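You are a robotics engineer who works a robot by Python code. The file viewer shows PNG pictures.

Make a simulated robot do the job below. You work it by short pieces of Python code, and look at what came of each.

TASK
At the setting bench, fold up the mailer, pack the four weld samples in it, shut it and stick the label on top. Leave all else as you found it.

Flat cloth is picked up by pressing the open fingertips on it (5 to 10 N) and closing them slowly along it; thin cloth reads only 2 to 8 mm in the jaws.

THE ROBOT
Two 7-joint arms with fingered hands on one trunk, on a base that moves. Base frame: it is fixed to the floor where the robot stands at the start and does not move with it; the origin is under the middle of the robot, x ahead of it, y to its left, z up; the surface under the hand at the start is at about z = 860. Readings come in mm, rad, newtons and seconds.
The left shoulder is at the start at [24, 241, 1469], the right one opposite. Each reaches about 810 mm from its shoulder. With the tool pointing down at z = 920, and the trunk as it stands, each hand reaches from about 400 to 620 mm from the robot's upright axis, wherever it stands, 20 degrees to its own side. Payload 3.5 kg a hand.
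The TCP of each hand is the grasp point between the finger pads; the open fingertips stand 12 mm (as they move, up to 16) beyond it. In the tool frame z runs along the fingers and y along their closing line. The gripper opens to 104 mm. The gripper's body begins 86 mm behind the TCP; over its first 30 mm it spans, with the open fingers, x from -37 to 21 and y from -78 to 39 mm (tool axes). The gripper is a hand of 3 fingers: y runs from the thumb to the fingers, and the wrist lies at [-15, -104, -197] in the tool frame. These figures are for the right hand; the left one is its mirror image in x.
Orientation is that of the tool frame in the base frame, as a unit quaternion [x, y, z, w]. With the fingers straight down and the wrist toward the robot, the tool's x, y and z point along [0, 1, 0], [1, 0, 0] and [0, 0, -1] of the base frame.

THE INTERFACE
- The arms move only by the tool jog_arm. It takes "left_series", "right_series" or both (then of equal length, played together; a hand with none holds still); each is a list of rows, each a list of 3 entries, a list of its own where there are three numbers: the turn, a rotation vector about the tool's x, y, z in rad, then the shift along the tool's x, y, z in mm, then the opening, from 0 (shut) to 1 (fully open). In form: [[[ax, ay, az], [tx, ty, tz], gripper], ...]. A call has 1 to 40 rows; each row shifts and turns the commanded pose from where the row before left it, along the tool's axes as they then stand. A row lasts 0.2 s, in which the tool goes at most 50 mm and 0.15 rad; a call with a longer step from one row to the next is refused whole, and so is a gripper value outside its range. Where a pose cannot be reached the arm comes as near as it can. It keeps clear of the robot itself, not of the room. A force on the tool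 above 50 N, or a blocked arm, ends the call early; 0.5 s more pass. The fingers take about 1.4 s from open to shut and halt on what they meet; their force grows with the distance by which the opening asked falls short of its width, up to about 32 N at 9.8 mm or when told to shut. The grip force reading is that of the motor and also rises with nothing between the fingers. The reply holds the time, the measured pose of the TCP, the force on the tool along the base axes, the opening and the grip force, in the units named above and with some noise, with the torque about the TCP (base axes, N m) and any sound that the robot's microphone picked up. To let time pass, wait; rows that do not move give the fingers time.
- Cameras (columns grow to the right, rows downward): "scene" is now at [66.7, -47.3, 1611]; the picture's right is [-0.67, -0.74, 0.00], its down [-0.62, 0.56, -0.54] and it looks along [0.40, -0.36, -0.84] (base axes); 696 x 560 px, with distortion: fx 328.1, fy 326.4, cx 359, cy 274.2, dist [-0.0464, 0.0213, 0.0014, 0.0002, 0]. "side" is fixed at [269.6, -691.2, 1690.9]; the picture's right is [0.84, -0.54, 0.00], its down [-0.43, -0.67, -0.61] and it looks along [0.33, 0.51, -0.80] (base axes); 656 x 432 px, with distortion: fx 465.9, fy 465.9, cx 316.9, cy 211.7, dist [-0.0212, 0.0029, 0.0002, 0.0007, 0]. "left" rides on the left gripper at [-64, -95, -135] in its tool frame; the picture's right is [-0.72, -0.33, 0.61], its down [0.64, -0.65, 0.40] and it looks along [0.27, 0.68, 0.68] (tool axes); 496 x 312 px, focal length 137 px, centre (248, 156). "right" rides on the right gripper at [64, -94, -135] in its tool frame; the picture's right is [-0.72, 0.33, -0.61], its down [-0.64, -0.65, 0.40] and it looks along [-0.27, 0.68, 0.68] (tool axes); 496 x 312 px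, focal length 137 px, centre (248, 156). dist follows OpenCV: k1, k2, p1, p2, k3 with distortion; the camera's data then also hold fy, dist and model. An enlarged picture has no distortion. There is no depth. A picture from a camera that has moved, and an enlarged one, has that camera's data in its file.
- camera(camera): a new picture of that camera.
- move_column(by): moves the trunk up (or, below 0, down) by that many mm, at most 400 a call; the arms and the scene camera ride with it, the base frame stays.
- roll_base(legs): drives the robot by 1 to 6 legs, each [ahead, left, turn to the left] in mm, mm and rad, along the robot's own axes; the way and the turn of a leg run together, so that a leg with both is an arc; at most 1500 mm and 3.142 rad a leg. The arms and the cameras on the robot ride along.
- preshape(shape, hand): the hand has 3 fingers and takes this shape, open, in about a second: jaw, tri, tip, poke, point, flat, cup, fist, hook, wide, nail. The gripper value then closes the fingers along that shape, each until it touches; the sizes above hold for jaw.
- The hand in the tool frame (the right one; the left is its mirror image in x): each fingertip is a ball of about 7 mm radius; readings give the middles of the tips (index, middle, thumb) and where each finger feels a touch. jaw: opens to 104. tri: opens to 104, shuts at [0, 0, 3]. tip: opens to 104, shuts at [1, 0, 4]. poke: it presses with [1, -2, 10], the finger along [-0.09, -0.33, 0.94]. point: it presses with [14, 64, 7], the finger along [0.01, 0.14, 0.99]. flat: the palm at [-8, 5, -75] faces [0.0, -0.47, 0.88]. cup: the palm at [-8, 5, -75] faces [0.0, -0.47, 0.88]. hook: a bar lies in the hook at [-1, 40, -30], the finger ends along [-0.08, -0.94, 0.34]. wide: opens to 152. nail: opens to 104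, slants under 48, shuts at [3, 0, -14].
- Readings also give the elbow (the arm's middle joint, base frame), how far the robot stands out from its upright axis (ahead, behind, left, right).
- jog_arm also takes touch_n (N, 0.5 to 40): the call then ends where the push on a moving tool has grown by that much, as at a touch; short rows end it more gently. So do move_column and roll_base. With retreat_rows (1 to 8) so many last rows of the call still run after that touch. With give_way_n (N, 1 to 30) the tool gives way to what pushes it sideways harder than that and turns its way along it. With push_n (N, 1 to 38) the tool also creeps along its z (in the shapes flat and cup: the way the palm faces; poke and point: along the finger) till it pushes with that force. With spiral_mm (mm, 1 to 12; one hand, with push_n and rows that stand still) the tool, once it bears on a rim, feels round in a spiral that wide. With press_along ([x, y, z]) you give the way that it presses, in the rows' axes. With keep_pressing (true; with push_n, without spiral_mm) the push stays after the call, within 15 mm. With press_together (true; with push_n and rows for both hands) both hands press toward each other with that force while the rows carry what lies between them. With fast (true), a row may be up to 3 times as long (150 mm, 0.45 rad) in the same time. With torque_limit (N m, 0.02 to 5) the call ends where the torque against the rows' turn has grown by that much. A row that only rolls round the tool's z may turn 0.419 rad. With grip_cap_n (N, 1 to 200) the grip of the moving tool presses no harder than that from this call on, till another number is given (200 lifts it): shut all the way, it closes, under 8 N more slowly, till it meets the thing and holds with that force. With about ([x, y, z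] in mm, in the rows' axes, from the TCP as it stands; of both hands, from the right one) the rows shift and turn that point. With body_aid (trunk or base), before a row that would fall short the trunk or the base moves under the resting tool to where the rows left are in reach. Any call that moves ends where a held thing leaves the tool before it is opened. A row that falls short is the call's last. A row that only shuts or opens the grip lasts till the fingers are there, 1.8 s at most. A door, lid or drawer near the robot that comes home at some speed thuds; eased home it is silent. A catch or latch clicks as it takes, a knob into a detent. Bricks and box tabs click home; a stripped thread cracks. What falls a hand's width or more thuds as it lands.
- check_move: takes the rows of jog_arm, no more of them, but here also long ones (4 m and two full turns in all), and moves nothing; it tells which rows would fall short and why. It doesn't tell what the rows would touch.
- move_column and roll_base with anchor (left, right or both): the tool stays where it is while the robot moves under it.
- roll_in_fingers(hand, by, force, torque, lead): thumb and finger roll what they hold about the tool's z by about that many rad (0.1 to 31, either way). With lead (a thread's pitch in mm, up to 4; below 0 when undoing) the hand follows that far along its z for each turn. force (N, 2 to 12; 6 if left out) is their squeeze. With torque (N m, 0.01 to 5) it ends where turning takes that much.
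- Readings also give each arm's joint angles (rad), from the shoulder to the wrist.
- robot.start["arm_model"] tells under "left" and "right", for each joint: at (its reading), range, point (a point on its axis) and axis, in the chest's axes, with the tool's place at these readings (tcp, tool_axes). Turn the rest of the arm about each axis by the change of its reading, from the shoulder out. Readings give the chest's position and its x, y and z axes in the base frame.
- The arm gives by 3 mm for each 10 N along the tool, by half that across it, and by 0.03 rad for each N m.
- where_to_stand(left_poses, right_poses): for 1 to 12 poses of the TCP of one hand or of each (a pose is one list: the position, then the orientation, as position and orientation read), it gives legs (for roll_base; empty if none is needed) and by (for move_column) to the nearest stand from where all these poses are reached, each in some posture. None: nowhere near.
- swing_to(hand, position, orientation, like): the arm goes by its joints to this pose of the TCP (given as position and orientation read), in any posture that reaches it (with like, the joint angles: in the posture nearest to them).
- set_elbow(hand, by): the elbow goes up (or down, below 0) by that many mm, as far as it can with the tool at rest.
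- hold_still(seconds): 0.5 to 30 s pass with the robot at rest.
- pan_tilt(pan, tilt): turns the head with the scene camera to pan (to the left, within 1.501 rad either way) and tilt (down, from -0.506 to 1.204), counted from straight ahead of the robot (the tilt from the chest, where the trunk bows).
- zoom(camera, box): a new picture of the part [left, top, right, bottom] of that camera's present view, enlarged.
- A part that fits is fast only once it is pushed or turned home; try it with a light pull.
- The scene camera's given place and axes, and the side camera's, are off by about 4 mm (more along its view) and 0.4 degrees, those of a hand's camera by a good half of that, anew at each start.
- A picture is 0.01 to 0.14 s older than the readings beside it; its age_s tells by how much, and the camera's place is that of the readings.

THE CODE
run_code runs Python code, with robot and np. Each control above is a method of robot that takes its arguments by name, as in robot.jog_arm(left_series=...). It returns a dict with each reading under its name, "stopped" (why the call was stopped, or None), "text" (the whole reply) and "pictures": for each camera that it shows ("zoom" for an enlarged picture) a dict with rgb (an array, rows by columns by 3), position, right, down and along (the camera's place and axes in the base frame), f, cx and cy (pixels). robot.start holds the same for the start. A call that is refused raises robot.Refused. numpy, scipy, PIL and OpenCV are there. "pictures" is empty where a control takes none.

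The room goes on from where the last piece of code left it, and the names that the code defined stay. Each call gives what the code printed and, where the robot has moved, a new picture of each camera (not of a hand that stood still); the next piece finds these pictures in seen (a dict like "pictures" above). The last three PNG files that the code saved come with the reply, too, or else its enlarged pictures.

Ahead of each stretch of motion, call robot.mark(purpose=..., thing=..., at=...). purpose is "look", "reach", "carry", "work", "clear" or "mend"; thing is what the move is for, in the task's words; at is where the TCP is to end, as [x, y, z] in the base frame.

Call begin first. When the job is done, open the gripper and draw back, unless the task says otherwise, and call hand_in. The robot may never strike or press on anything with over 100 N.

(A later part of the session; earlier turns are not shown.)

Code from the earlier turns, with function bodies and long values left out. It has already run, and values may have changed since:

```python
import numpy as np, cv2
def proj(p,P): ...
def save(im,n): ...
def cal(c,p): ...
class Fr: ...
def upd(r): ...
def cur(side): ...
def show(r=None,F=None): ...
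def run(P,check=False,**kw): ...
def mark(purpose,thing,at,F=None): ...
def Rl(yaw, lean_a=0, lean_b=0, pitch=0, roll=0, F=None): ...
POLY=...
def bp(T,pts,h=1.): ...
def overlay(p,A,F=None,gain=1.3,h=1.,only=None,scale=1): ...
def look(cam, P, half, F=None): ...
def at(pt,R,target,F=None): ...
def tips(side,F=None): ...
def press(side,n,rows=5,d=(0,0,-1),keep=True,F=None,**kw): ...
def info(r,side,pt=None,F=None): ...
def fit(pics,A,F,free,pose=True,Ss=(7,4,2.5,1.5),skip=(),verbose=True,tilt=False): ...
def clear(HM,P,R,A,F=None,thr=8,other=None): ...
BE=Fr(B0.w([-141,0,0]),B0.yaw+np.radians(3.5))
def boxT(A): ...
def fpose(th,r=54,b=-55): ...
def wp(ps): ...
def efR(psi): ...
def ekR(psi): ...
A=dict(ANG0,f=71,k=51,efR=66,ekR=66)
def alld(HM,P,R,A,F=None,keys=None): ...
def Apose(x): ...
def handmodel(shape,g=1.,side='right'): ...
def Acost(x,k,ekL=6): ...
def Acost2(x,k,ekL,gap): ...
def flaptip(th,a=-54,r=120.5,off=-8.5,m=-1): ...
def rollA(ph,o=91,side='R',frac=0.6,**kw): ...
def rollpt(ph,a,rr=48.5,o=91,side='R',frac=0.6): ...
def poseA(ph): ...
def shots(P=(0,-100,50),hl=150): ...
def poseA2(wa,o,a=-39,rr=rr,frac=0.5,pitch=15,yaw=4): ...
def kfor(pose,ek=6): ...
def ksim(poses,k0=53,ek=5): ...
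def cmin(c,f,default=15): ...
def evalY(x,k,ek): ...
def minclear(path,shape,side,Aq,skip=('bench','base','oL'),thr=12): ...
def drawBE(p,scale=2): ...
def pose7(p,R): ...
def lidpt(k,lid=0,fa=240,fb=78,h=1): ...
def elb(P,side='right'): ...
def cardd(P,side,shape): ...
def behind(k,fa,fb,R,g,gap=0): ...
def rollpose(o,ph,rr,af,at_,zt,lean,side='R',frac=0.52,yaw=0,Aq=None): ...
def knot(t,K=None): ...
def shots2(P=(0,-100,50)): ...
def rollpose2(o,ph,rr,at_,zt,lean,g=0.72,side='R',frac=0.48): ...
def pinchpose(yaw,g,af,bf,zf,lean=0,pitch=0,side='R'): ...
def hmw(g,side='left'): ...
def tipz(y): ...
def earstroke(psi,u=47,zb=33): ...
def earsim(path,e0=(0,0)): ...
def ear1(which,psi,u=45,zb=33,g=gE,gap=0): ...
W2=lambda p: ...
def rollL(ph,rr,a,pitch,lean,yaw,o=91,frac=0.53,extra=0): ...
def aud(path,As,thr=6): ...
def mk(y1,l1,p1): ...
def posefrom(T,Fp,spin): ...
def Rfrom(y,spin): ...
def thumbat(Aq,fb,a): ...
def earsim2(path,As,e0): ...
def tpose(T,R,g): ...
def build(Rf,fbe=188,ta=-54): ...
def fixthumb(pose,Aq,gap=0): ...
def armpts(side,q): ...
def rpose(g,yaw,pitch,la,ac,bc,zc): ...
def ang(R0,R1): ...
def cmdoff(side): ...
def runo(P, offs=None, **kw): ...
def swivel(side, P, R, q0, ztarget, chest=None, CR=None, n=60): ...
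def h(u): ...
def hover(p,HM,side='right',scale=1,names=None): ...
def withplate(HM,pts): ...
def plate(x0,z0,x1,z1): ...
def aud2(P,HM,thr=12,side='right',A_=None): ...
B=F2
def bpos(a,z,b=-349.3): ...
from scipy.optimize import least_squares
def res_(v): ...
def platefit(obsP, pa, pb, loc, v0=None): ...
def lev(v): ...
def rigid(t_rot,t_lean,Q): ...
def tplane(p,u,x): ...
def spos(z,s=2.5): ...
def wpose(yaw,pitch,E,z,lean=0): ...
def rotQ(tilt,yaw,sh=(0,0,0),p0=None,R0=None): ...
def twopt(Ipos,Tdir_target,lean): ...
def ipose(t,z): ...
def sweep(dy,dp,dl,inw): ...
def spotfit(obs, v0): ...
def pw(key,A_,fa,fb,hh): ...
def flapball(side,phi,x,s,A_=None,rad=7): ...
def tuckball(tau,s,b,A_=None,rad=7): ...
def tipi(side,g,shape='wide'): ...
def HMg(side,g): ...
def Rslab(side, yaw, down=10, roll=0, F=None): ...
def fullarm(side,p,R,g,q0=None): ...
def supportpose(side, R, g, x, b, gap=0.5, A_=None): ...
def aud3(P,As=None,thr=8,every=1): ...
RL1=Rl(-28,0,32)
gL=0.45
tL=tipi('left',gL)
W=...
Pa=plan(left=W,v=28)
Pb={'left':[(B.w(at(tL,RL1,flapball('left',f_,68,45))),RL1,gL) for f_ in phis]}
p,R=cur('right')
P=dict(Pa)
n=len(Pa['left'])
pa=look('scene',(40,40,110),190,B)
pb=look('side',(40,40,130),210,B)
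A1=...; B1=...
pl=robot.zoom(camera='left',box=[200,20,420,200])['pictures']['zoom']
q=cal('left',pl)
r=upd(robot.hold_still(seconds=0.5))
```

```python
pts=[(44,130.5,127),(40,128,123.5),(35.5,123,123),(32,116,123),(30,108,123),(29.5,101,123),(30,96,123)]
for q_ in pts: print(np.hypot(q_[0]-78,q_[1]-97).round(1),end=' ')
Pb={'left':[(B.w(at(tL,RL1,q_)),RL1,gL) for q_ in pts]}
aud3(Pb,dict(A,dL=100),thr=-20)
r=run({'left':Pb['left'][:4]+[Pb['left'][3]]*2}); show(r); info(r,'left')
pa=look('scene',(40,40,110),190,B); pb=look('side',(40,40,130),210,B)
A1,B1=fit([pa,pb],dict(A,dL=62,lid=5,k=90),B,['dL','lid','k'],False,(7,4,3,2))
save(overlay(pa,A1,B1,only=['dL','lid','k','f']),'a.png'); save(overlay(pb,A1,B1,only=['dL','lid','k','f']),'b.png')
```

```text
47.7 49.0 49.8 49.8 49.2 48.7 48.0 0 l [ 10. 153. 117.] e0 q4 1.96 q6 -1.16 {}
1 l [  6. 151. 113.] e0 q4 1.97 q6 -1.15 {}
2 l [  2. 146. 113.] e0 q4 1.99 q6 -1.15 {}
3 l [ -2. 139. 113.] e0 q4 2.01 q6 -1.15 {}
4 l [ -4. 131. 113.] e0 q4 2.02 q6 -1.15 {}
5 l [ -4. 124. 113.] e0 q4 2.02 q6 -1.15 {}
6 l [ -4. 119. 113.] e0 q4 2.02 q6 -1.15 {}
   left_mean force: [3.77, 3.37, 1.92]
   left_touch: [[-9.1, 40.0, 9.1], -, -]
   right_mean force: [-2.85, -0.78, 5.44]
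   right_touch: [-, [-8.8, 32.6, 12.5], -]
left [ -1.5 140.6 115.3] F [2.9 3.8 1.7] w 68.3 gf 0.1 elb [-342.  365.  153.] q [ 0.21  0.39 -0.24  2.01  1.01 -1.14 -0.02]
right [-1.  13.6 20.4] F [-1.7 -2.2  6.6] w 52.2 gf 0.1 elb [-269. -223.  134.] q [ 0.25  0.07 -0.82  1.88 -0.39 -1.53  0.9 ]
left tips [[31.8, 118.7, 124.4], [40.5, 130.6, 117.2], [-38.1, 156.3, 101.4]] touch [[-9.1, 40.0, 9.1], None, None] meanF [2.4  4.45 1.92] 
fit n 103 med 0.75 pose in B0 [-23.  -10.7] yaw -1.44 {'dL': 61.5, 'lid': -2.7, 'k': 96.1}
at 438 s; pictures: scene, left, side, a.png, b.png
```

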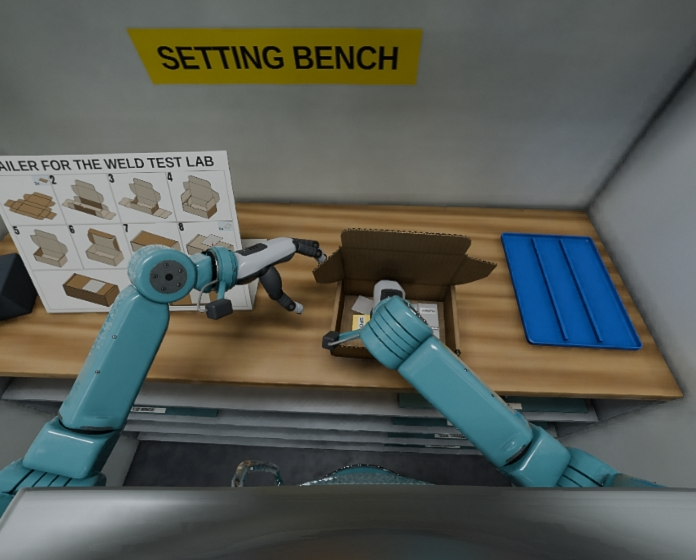

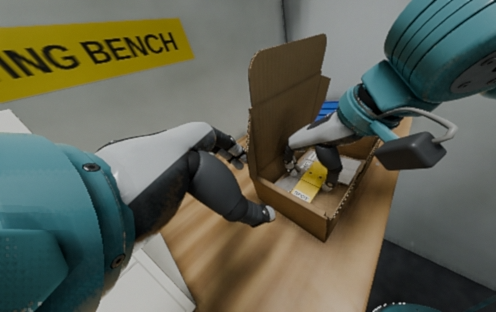

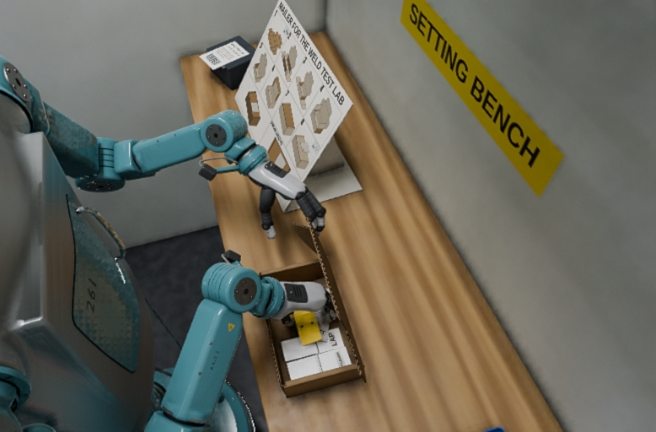

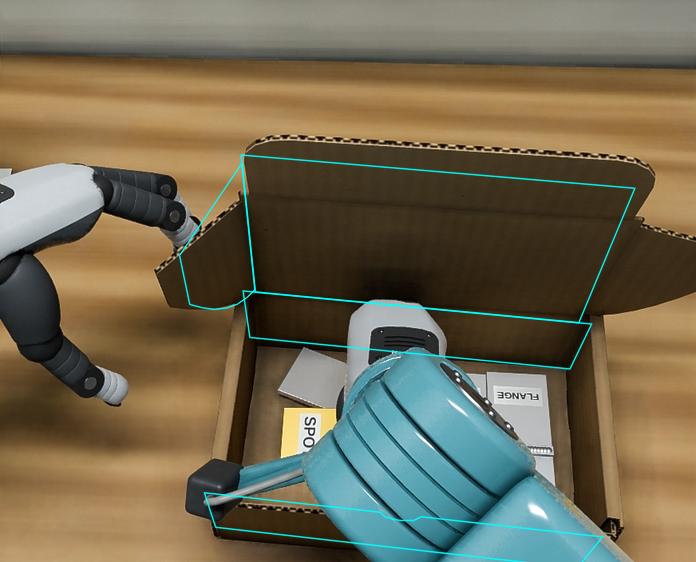

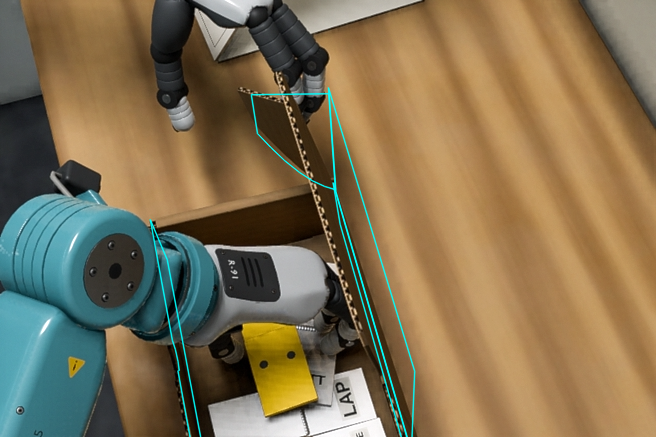

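```python
def kfit(obs,A_,F,free,pose=True):
    def res_(v):
        A2=dict(A_); A2.update(dict(zip(free,v[3:]))); Fx=Fr(v[:2],v[2]/100) if pose else F; T=boxT(A2); o=[]
        for p,k,pt,uv in obs:
            X=Fx.w(bp(T[k],[pt],1)[0]); d=(X-p['position'])@p['along']; o+=list((proj(p,X)-uv)*d/p['f'])
        return np.r_[o,(v-v0)*0.03]
    v0=np.r_[F.o[:2],F.yaw*100,[A_[k] for k in free]]; s=least_squares(res_,v0,loss='soft_l1')
    A2=dict(A_); A2.update(dict(zip(free,s.x[3:]))); Fx=Fr(s.x[:2],s.x[2]/100) if pose else F
    print('res',s.fun[:2*len(obs)].round(0),{k:round(A2[k],1) for k in free},B.l(Fx.o).round(1),round(np.degrees(Fx.yaw-B.yaw),1)); return A2,Fx
A1,B1=fit([pa,pb],dict(A,dL=40,lid=15,k=94),B,['dL','lid','k','f'],True,(7,4,3,2)); print(B.l(B1.o).round(1),np.degrees(B1.yaw-B.yaw))
save(overlay(pa,A1,B1,only=['dL','dR','tuck','lid','k','f','sL','sR']),'a.png'); save(overlay(pb,A1,B1,only=['dL','lid','k','tuck','f','sL','sR']),'b.png')
q=look('left',(50,105,85),45,B); save(np.clip(q['rgb']*1.5,0,255).astype(np.uint8),'c.png')
print(clear(HMg('right',0.34),*cur('right'),A1,B1,thr=6)); print(clear(HMg('left',gL),*cur('left'),A1,B1,thr=10))
```

```text
fit n 83 med 0.56 pose in B0 [-23.7  -5.2] yaw -0.98 {'dL': 37.7, 'lid': 18.1, 'k': 90.7, 'f': 83.6}
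[-0.9  5.5  0. ] 0.45958617162366355
{'middle/k': 6.0}
{'index/dL': -3.6, 'indextip/dL': -7.5, 'indextip/lid': 9.8, 'middle/dL': 9.1, 'middletip/dL': 4.1}
at 438 s; pictures: a.png, b.png, c.png
```

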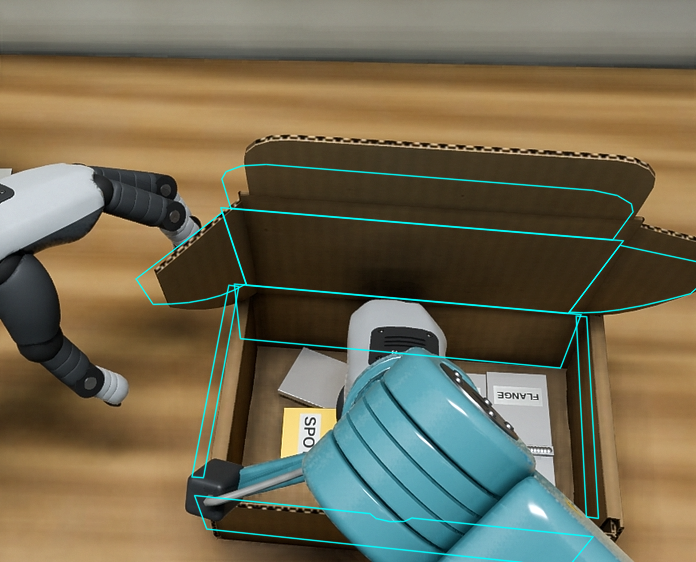

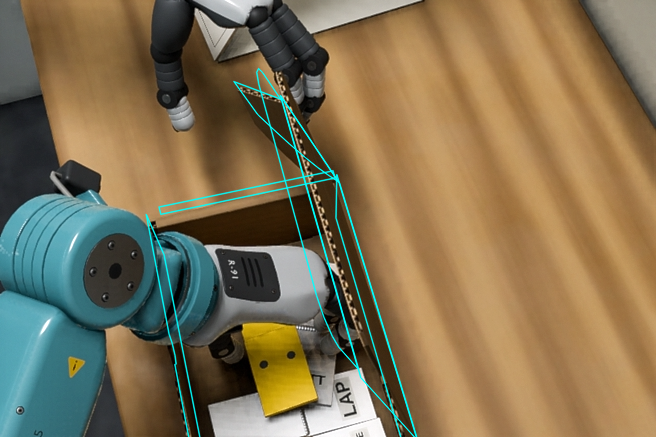

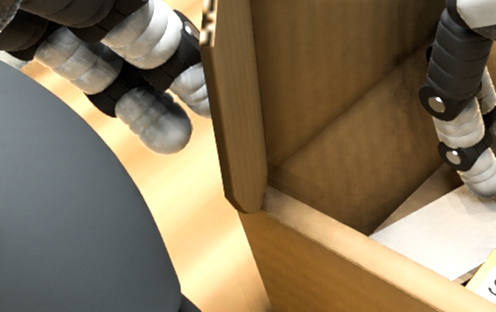

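```python
obs=[(pa,'dL',(234,150.5),(156,271)),(pa,'dL',(187,150.5),(165,301)),(pa,'lid',(259,97),(240,192)),(pa,'lid',(259,-97),(643,217)),(pa,'tuck',(316.5,70),(283,137)),(pa,'tuck',(316.5,-70),(622,157)),
(pa,'base',(-66.5,-107.5),(572,548)),(pb,'dL',(234,150.5),(239,90)),(pb,'dL',(187,150.5),(249,132)),(pb,'f',(-129.5,104.5),(152,224))]
obs=[o for o in obs if o[1]!='base']
A1,B1=kfit(obs,dict(A,dL=40,lid=12,k=94),B,['dL','lid','k'])
A1,B1=fit([pa,pb],A1,B1,['dL','lid','k','f'],True,(3,2,1.5)); print(B.l(B1.o).round(1),np.degrees(B1.yaw-B.yaw))
save(overlay(pa,A1,B1,only=['dL','dR','tuck','lid','k','f','sL','sR']),'a.png'); save(overlay(pb,A1,B1,only=['dL','lid','k','tuck','f','sL','sR']),'b.png')
print(clear(HMg('right',0.34),*cur('right'),A1,B1,thr=6)); print(clear(HMg('left',gL),*cur('left'),A1,B1,thr=10))
T=boxT(A1); c=B1.l(B.w(tips('left')[0])); print('ball in flap',(np.linalg.inv(T['dL'])@np.r_[c,1])[:3]-[129.3,97,0])
for pt in POLY['dL'][:5]: print(pt,bp(T['dL'],[pt],1)[0].round(1))
```

```text
res [ 0.  1.  3.  3. -0.  0. -1.  1.  3. -1. -4. -0. -0. -1.  5. -5.  0.  1.] {'dL': np.float64(40.8), 'lid': np.float64(6.0), 'k': np.float64(97.1)} [ 3.3 -3.6  0. ] 1.4
fit n 95 med 0.41 pose in B0 [-23.8 -13.8] yaw -0.78 {'dL': 38.5, 'lid': 12.6, 'k': 91.4, 'f': 89.0}
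[-0.8 -3.1  0. ] 0.6583678375555494
{'middle/k': 5.3}
{'index/dL': -2.0, 'indextip/dL': -5.6, 'middletip/dL': 6.8}
ball in flap [66.3068 28.7594 -2.0389]
(132, 97) [64.3 97.  66.4]
(133.5, 105) [ 59.1 103.3  66.7]
(138, 114) [ 52.6 110.3  69.7]
(146, 123) [ 45.3 117.4  76.1]
(158, 133) [ 36.3 125.2  86.2]
at 438 s; pictures: a.png, b.png
```

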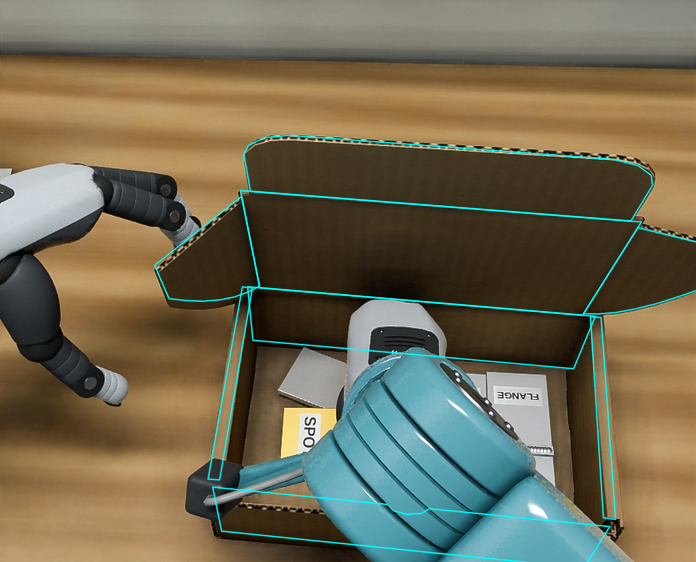

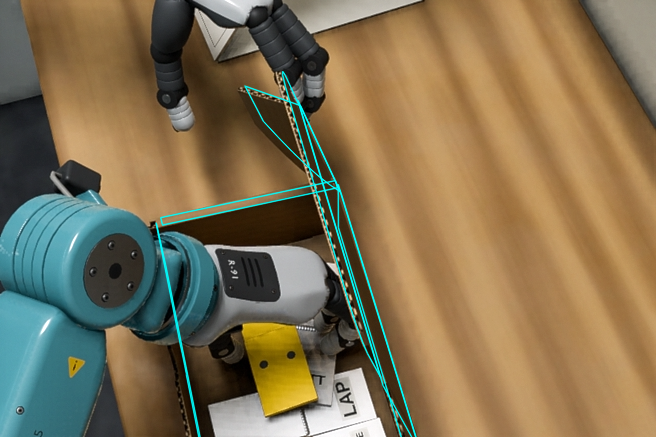

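```python
q=look('left',(52,103,70),22,B); save(cv2.resize(np.clip(q['rgb']*1.6,0,255).astype(np.uint8),None,fx=1.6,fy=1.6,interpolation=cv2.INTER_CUBIC),'c.png')
q2=look('scene',(45,105,75),40,B); save(np.clip(q2['rgb']*2.0,0,255).astype(np.uint8),'a.png')
q3=look('right',(50,103,75),50,B); save(cv2.resize(np.clip(q3['rgb']*1.8,0,255).astype(np.uint8),None,fx=1.6,fy=1.6,interpolation=cv2.INTER_CUBIC),'b.png')
```

```text
at 438 s; pictures: c.png, a.png, b.png
```

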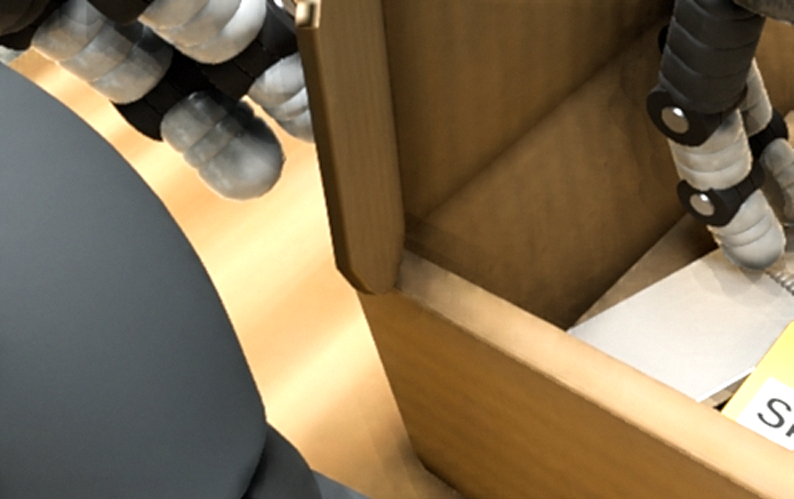

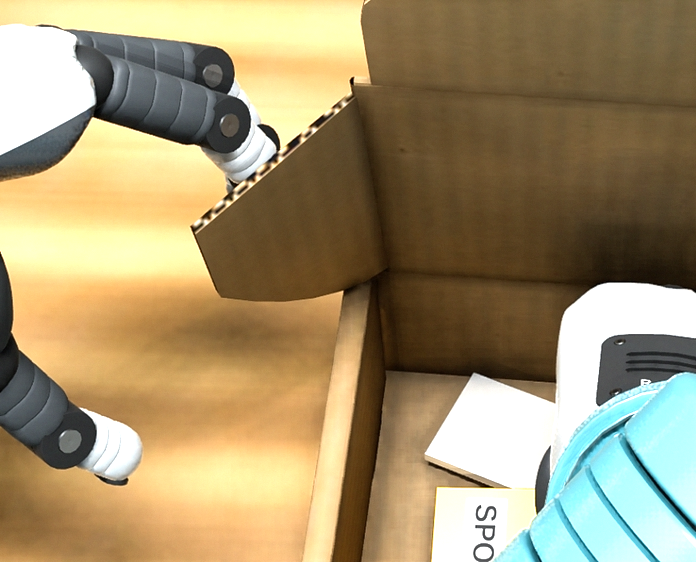

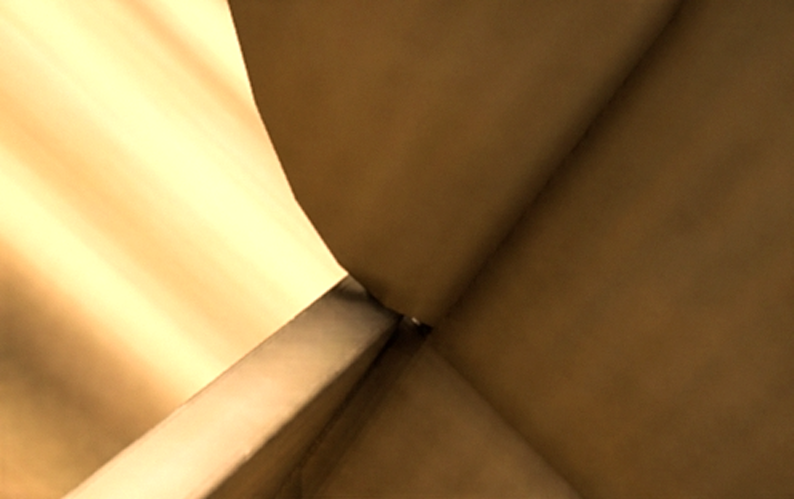

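```python
mark('mend','mailer: left dust flap',at(tL,RL1,(29,134,123)),B)
pts=[(33,121,123),(32.5,126,123),(31,131,123),(29.5,134,123)]
Pb={'left':[(B.w(at(tL,RL1,q_)),RL1,gL) for q_ in pts+[pts[-1]]*3]}
r=runo(Pb,{'left':cmdoff('left')}); show(r); info(r,'left'); info(r,'right')
pa=look('scene',(40,40,110),190,B); pb=look('side',(40,40,130),210,B)
save(pa['rgb'],'a.png'); save(pb['rgb'],'b.png')
q3=look('right',(50,103,75),50,B); save(cv2.resize(np.clip(q3['rgb']*1.8,0,255).astype(np.uint8),None,fx=1.3,fy=1.3,interpolation=cv2.INTER_CUBIC),'c.png')
```

```text
left_mean force: [1.53, -0.13, 0.58]
   left_touch: [[-10.2, 37.6, 7.3], -, -]
   right_mean force: [-2.75, -0.94, 5.54]
   right_touch: [-, [-10.2, 33.1, 11.7], -]
left [ -2.4 157.4 113.4] F [2.  0.6 0.7] w 69.5 gf 0.1 elb [-343.  370.  158.] q [ 0.2   0.42 -0.21  1.99  1.07 -1.15 -0.05]
right [-1.  13.6 20.3] F [-2.8 -2.2  6. ] w 52.2 gf 0.0 elb [-269. -223.  134.] q [ 0.25  0.07 -0.82  1.88 -0.38 -1.53  0.9 ]
left tips [[30.7, 134.4, 122.8], [39.6, 147.2, 114.8], [-39.0, 173.2, 99.8]] touch [[-10.2, 37.6, 7.3], None, None] meanF [1.48 0.4  0.58] 
right tips [[32.3, 20.1, 18.2], [33.6, 2.6, 17.5], [-35.0, 13.4, 16.4]] touch [None, [-10.2, 33.1, 11.7], None] meanF [-2.27 -1.82  5.54]
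at 440 s; pictures: scene, left, side, a.png, b.png, c.png
```

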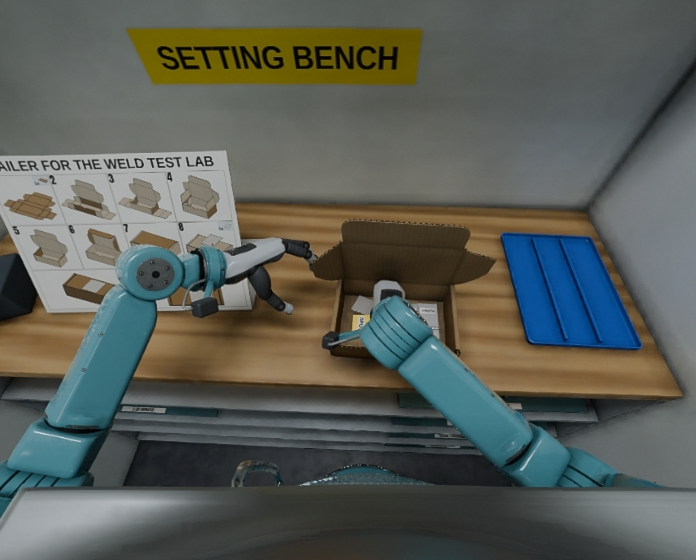

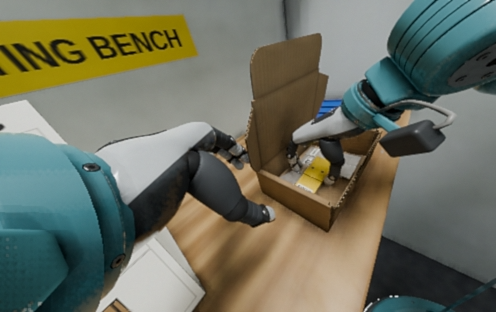

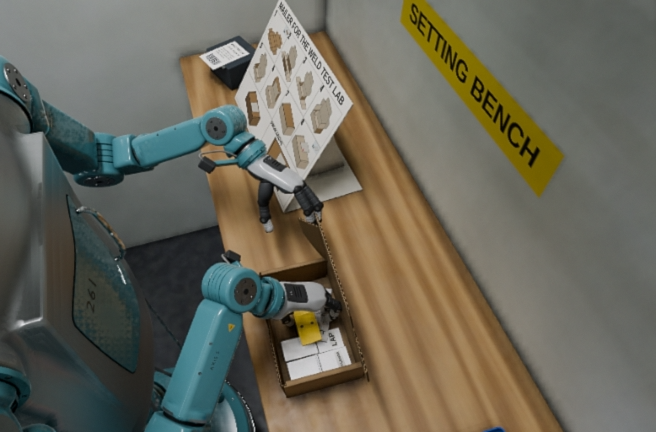

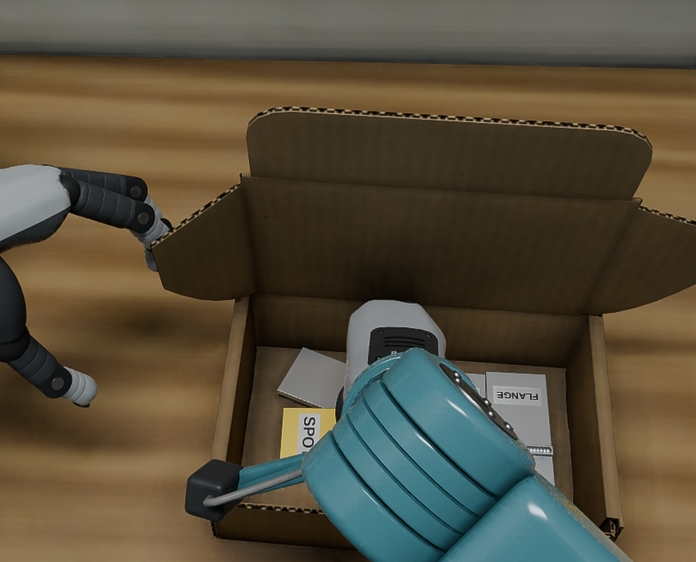

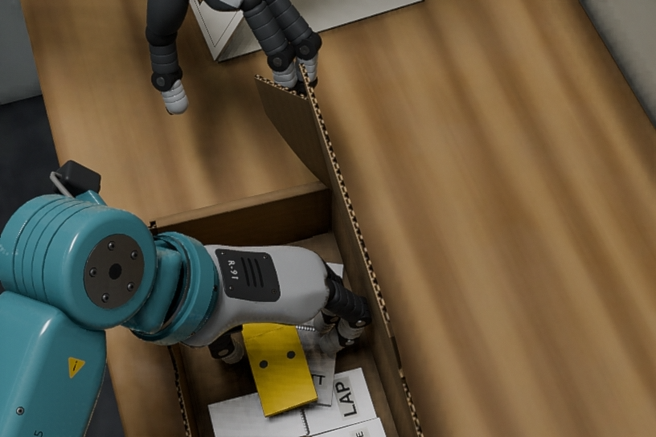

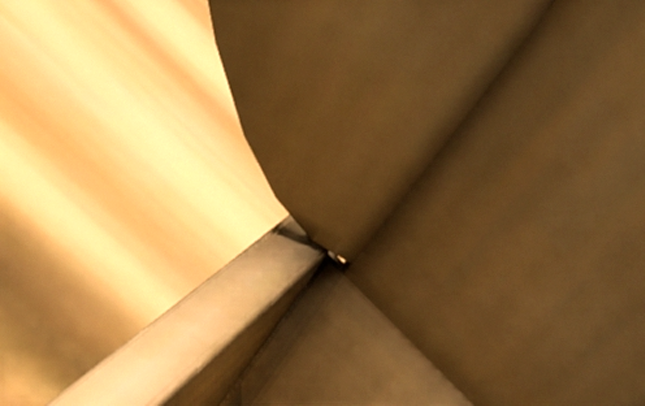

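```python
obs=[(pa,'dL',(234,150.5),(150,246)),(pa,'dL',(187,150.5),(163,287)),(pa,'lid',(259,97),(243,175)),(pa,'lid',(259,-97),(641,200)),(pa,'lid',(129.3,-97),(585,316)),(pa,'k',(66.5,-100),(567,369)),(pa,'k',(66.5,100),(257,346)),
(pb,'dL',(234,150.5),(256,76)),(pb,'dL',(187,150.5),(265,110)),(pb,'f',(-129.5,104.5),(152,224))]
A1,B1=kfit(obs,dict(A,dL=40,lid=6,k=94),B,['dL','lid','k'])
A1,B1=fit([pa,pb],A1,B1,['dL','lid','k'],True,(3,2,1.5)); print(B.l(B1.o).round(1),np.degrees(B1.yaw-B.yaw))
save(overlay(pa,A1,B1,only=['dL','dR','tuck','lid','k','f','sL','sR']),'a.png'); save(overlay(pb,A1,B1,only=['dL','lid','k','tuck','f','sL','sR']),'b.png')
T=boxT(A1); c=B1.l(B.w(tips('left')[0])); print('ball in flap',(np.linalg.inv(T['dL'])@np.r_[c,1])[:3]-[129.3,97,0])
print('crease at x=60',B.l(B1.w(pw('lid',A1,189.3,97,1))))
```

```text
res [ 0. -1.  1.  0. -1. -0. -0.  1. -2.  1. -1. -1.  1. -1. -0. -0.  1.  2. -6.  2.] {'dL': np.float64(33.2), 'lid': np.float64(5.8), 'k': np.float64(92.6)} [-2.6 -3.8  0. ] 1.4
fit n 94 med 0.13 pose in B0 [-26. -14.] yaw 0.07 {'dL': 30.3, 'lid': 5.7, 'k': 92.6}
[-2.9 -3.4  0. ] 1.5046396639460082
ball in flap [62.2515 43.3716 -3.8048]
crease at x=60 [ 49.5874  94.9992 123.1146]
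at 440 s; pictures: a.png, b.png
```

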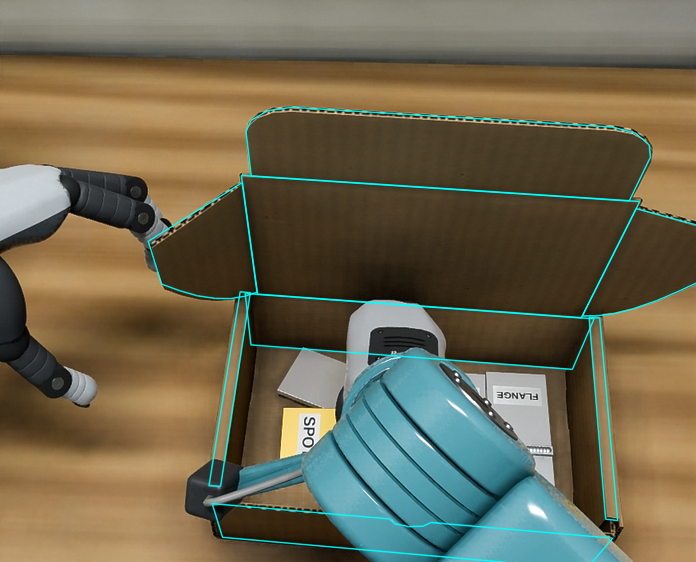

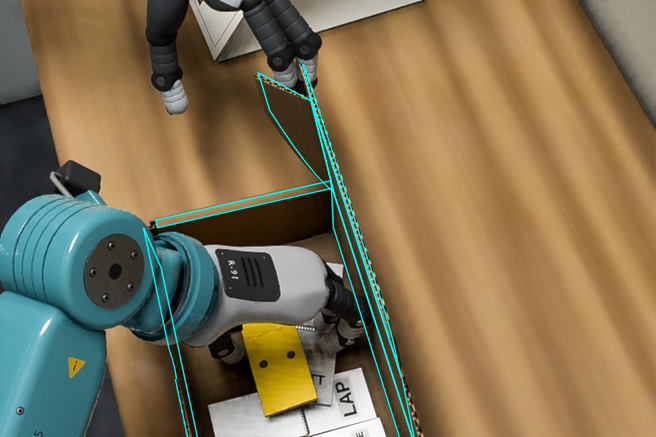

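```python
mark('work','mailer: left dust flap',at(tL,RL1,(29,93,123)),B)
pts=[(26.5,133,123),(23,130,123),(20.5,123.5,123),(21,115,123)]
Pb={'left':[(B.w(at(tL,RL1,q_)),RL1,gL) for q_ in pts+[pts[-1]]*2]}
r=runo(Pb,{'left':cmdoff('left')}); show(r); info(r,'left'); info(r,'right')
pa=look('scene',(40,40,110),190,B); pb=look('side',(40,40,130),210,B)
A2,B2=fit([pa,pb],dict(A1,dL=70,lid=3,k=89),B1,['dL','lid','k'],False,(6,4,3,2))
save(overlay(pa,A2,B2,only=['dL','tuck','lid','k']),'a.png'); save(overlay(pb,A2,B2,only=['dL','lid','k','tuck']),'b.png')
T=boxT(A2); c=B2.l(B.w(tips('left')[0])); print('ball in flap',(np.linalg.inv(T['dL'])@np.r_[c,1])[:3]-[129.3,97,0])
```

```text
left_mean force: [1.34, 2.44, 0.61]
   left_touch: [[-10.1, 43.3, 11.9], -, -]
   right_mean force: [-1.8, -0.97, 5.9]
   right_touch: [-, [-9.7, 32.6, 11.8], -]
left [-12.8 138.6 112.2] F [0.6 2.7 1.4] w 67.6 gf 0.0 elb [-353.  364.  152.] q [ 0.18  0.4  -0.24  2.04  1.   -1.14  0.  ]
right [-0.7 13.7 20.6] F [-0.9 -0.7  6.3] w 51.8 gf 0.1 elb [-269. -223.  134.] q [ 0.25  0.07 -0.82  1.88 -0.38 -1.53  0.9 ]
left tips [[20.4, 116.7, 121.9], [29.3, 128.7, 113.6], [-49.6, 154.1, 98.7]] touch [[-10.1, 43.3, 11.9], None, None] meanF [0.43 2.75 0.61] 
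right tips [[32.6, 20.2, 18.5], [33.9, 2.7, 17.8], [-34.7, 13.5, 16.7]] touch [None, [-9.7, 32.6, 11.8], None] meanF [-1.36 -1.52  5.9 ] 
fit n 113 med 0.62 pose in B0 [-26. -14.] yaw 0.07 {'dL': 68.2, 'lid': -17.2, 'k': 104.4}
ball in flap [58.777  33.8008 -9.6522]
at 442 s; pictures: scene, left, side, a.png, b.png
```

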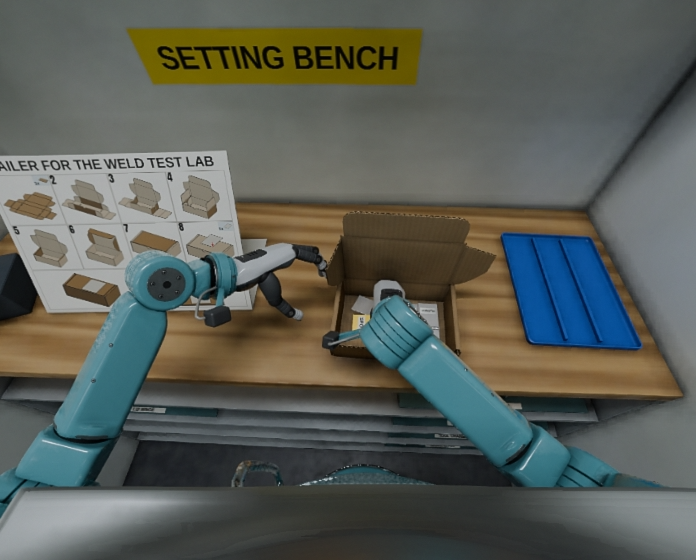

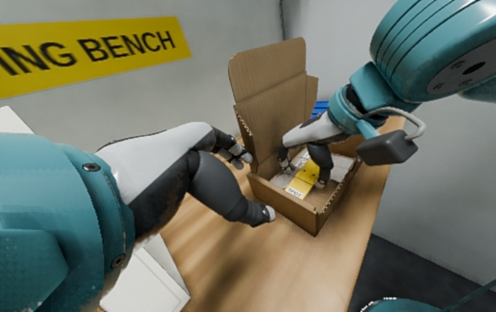

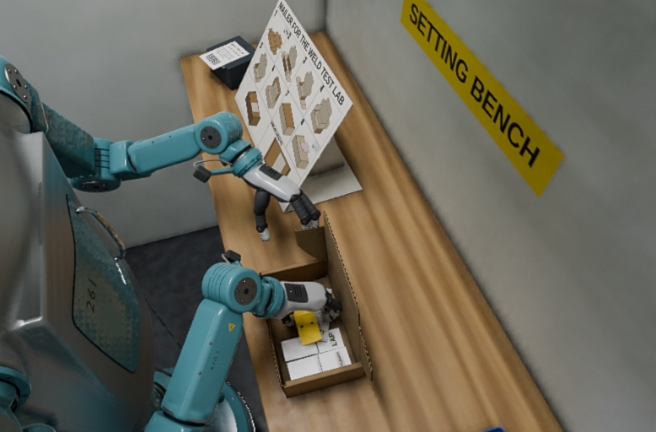

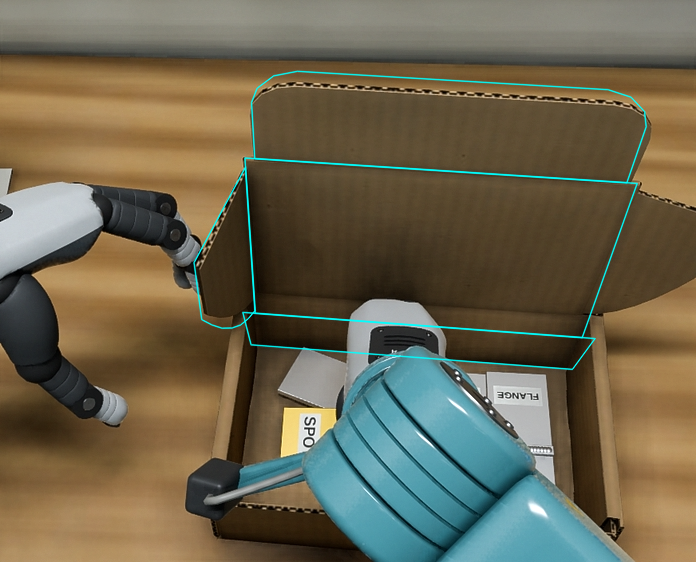

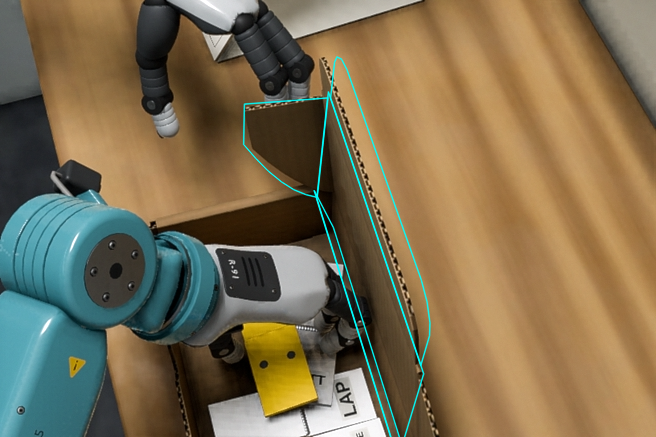

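```python
pts=[(21,108,123),(22,101,123),(23.5,95,123)]
Pb={'left':[(B.w(at(tL,RL1,q_)),RL1,gL) for q_ in pts+[pts[-1]]*2]}
r=runo(Pb,{'left':cmdoff('left')}); show(r); info(r,'left'); info(r,'right')
pa=look('scene',(40,40,110),190,B); pb=look('side',(40,40,130),210,B)
A2,B2=fit([pa,pb],dict(A1,dL=97,lid=0,k=91),B1,['dL','lid','k','f'],False,(3,2.5,2))
save(overlay(pa,A2,B2,only=['dL','tuck','lid','k','f']),'a.png'); save(overlay(pb,A2,B2,only=['dL','lid','k','tuck','f']),'b.png')
T=boxT(A2); c=B2.l(B.w(tips('left')[0])); print('ball in flap',(np.linalg.inv(T['dL'])@np.r_[c,1])[:3]-[129.3,97,0])
```

```text
left_mean force: [0.32, 2.42, 0.11]
   left_touch: [[-9.2, 45.3, 12.0], -, -]
   right_mean force: [-1.97, -1.08, 5.92]
   right_touch: [-, [-9.1, 32.8, 11.8], -]
left [ -9.6 118.2 113.5] F [-0.6  2.5  0.5] w 68.8 gf 0.0 elb [-346.  354.  145.] q [ 0.19  0.36 -0.29  2.04  0.94 -1.14  0.04]
right [-0.6 13.7 20.7] F [-0.8 -1.6  6.1] w 51.8 gf 0.0 elb [-269. -223.  134.] q [ 0.25  0.07 -0.82  1.88 -0.38 -1.54  0.9 ]
left tips [[23.5, 95.7, 123.6], [32.5, 108.2, 114.8], [-46.4, 133.8, 100.0]] touch [[-9.2, 45.3, 12.0], None, None] meanF [-0.52  2.39  0.11] 
right tips [[32.7, 20.3, 18.5], [34.1, 2.8, 17.8], [-34.5, 13.3, 16.8]] touch [None, [-9.1, 32.8, 11.8], None] meanF [-1.49 -1.68  5.92] 
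fit n 144 med 0.45 pose in B0 [-26. -14.] yaw 0.07 {'dL': 100.0, 'lid': 0.5, 'k': 90.7, 'f': 87.6}
ball in flap [60.572  34.6912 -6.5528]
at 443 s; pictures: scene, left, side, a.png, b.png
```

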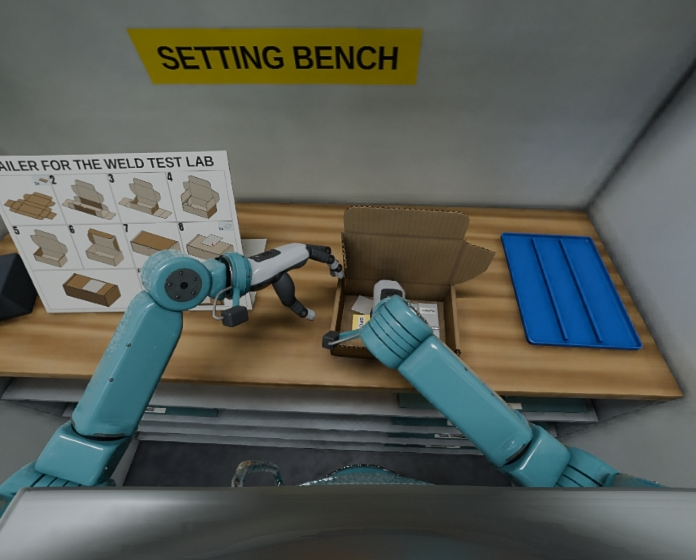

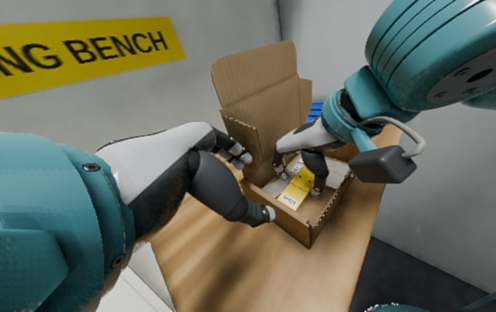

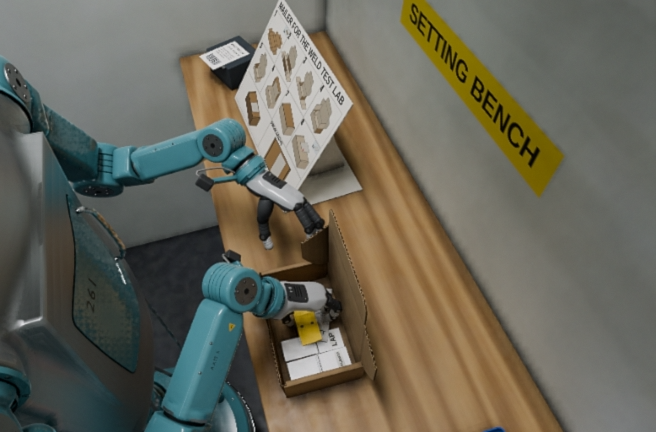

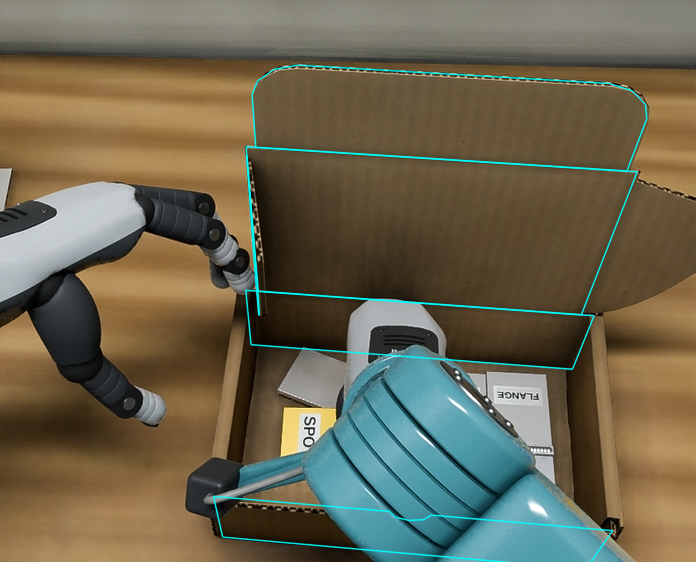

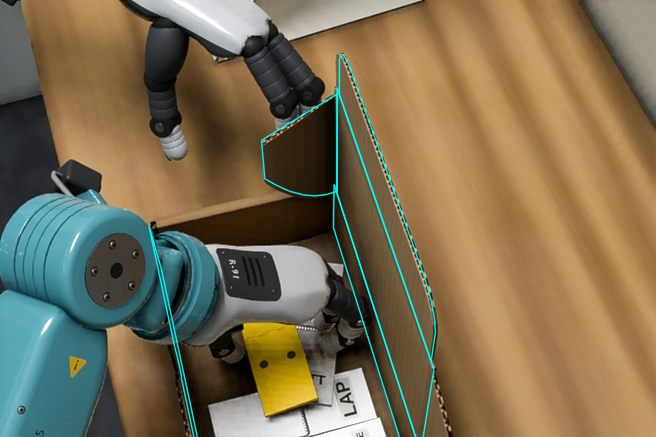

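```python
B=B1; A=dict(A2,f=86.5,dL=52,lid=0.5,k=90.7)
As=dict(A,lid=9.5)   # lid leaning on the thumb
def tipt(g): return np.array([0,-(8+76*g),3.])
gR=0.45
sup=pw('dR',As,129.3+112,-101,9); print('support',sup.round(1),'crease',pw('lid',As,259,-66,1).round(1))
for yaw,la,lb in[(0,10,-40),(10,10,-45),(15,15,-35),(20,10,-35)]:
    R=Rl(yaw,la,lb); p=B.w(at(tipt(gR),R,sup)); H,q,e,J=fullarm('right',p,R,gR,[0.3,0.5,-0.3,1.9,0.9,-1.2,0.1])
    print((yaw,la,lb),B.l(p).round(0),round(e),q.round(2),'elb',BE.l(J[3]).round(0),'wr',BE.l(J[5]).round(0),clear(H,p,R,dict(As,tuck=102),thr=10),clear(H,p,R,A,thr=10))
RR=Rl(10,10,-40); pR=B.w(at(tipt(gR),RR,sup)); HR=fullarm('right',pR,RR,gR)[0]
for yaw,la,lb in[(-45,10,10),(-30,5,15),(-55,5,10),(-40,0,25)]:
    R=Rl(yaw,la,lb); print(yaw,la,lb); q=None
    for tau in(0,35,70,100):
        p=B.w(at(tipi('left',gL),R,tuckball(tau,48,-64,As))); H,q,e,J=fullarm('left',p,R,gL,q)
        print('  ',tau,round(e),q.round(2),'elb',B.l(J[3]).round(0),clear(H,p,R,dict(As,tuck=tau),thr=8,other=(HR,pR,RR)))
```

```text
support [  38.  -101.   172.6] crease [ 42.8 -66.  191.4]
(0, 10, -40) [  79. -103.  182.] 0 [ 0.19  0.4  -0.06  2.18  0.7  -1.18  0.64] elb [-175. -332.  155.] wr [  51. -259.  303.] {'thumb/dR': -1.0, 'thumb/lid': 2.0, 'thumb/tuck': 8.2, 'thumbtip/dR': -1.4, 'thumbtip/lid': -0.2, 'thumbtip/tuck': 9.6} {}
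(10, 10, -45) [ 78. -98. 187.] 0 [ 0.15  0.43 -0.02  2.11  0.94 -1.02  0.4 ] elb [-184. -342.  157.] wr [  57. -279.  284.] {'thumb/dR': -1.0, 'thumb/lid': 2.2, 'thumb/tuck': 8.6, 'thumbtip/dR': -1.4, 'thumbtip/lid': -0.2, 'thumbtip/tuck': 9.4} {}
(15, 15, -35) [ 75. -94. 192.] 0 [ 0.17  0.45 -0.09  2.2   0.78 -1.03  0.35] elb [-181. -346.  160.] wr [  45. -258.  299.] {'thumb/dR': -0.6, 'thumb/lid': 2.0, 'thumb/tuck': 7.5, 'thumbtip/dR': -1.3, 'thumbtip/lid': -0.2, 'thumbtip/tuck': 9.2} {}
(20, 10, -35) [ 75. -91. 190.] 0 [ 0.22  0.48 -0.11  2.15  0.87 -1.07  0.3 ] elb [-167. -353.  167.] wr [  60. -263.  305.] {'thumb/dR': -1.0, 'thumb/lid': 1.7, 'thumb/tuck': 7.6, 'thumbtip/dR': -1.3, 'thumbtip/lid': -0.3, 'thumbtip/tuck': 9.2} {}
-45 10 10
   0 0 [ 0.74  0.   -0.76  2.02  0.46 -1.55  0.21] elb [-180.  260.  206.] {'index/tuck': -0.1, 'indextip/tuck': -0.4}
   35 0 [ 0.68  0.02 -0.81  2.12  0.42 -1.58  0.25] elb [-195.  264.  193.] {'index/tuck': 3.8, 'indextip/tuck': -0.4, 'middletip/tuck': 7.9}
   70 0 [ 0.61  0.06 -0.85  2.17  0.36 -1.54  0.26] elb [-215.  272.  179.] {'index/tuck': 6.1, 'indextip/tuck': -0.5, 'middletip/tuck': 1.2}
   100 0 [ 0.55  0.09 -0.88  2.15  0.33 -1.46  0.25] elb [-230.  280.  170.] {'index/tuck': 6.0, 'indextip/tuck': -0.5, 'middle/tuck': 0.6, 'middletip/tuck': -5.2}
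-30 5 15
   0 0 [ 0.68 -0.08 -0.74  2.05  0.31 -1.64  0.45] elb [-194.  234.  195.] {'index/tuck': 0.7, 'indextip/tuck': -0.4, 'middletip/tuck': 7.7}
   35 0 [ 0.62 -0.06 -0.79  2.14  0.27 -1.67  0.49] elb [-210.  238.  183.] {'index/tuck': 4.3, 'indextip/tuck': -0.4, 'middletip/tuck': 3.3}
   70 0 [ 0.54 -0.02 -0.84  2.19  0.22 -1.62  0.5 ] elb [-231.  247.  169.] {'index/tuck': 6.1, 'indextip/tuck': -0.5, 'middle/tuck': 4.5, 'middletip/tuck': -2.4}
   100 0 [ 0.48  0.02 -0.87  2.17  0.19 -1.54  0.49] elb [-246.  257.  160.] {'index/tuck': 5.7, 'indextip/tuck': -0.5, 'middle/tuck': -1.7, 'middletip/tuck': -6.9}
-55 5 10
   0 0 [ 0.83  0.04 -0.73  1.91  0.71 -1.52  0.07] elb [-161.  273.  225.] {'index/tuck': 0.4, 'indextip/tuck': -0.4}
   35 0 [ 0.77  0.06 -0.76  2.02  0.67 -1.55  0.12] elb [-175.  278.  212.] {'index/tuck': 4.2, 'indextip/tuck': -0.4}
   70 0 [ 0.7   0.09 -0.8   2.07  0.63 -1.51  0.13] elb [-193.  285.  196.] {'index/tuck': 6.2, 'indextip/tuck': -0.5, 'middle/tuck': 7.8, 'middletip/tuck': 1.0}
   100 0 [ 0.64  0.12 -0.82  2.06  0.6  -1.45  0.1 ] elb [-208.  291.  186.] {'hands middle/thumbtip': 39.3, 'index/tuck': 5.9, 'indextip/tuck': -0.5, 'middle/tuck': -0.6, 'middletip/tuck': -6.3}
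-40 0 25
   0 0 [ 0.64  0.02 -0.63  2.    0.62 -1.43  0.31] elb [-203.  266.  187.] {'index/tuck': 1.1, 'indextip/tuck': -0.4}
   35 0 [ 0.57  0.04 -0.67  2.1   0.58 -1.44  0.35] elb [-221.  270.  174.] {'index/tuck': 4.4, 'indextip/tuck': -0.4, 'middletip/tuck': 3.0}
   70 0 [ 0.48  0.07 -0.7   2.14  0.54 -1.4   0.34] elb [-245.  277.  161.] {'index/tuck': 5.9, 'indextip/tuck': -0.5, 'middle/tuck': 2.4, 'middletip/tuck': -4.5}
   100 0 [ 0.43  0.1  -0.72  2.12  0.52 -1.32  0.3 ] elb [-261.  283.  154.] {'index/tuck': 5.2, 'indextip/tuck': -0.5, 'middle/tuck': -4.8, 'middletip/tuck': -7.1}
at 443 s; pictures: none, as the robot has not moved
```

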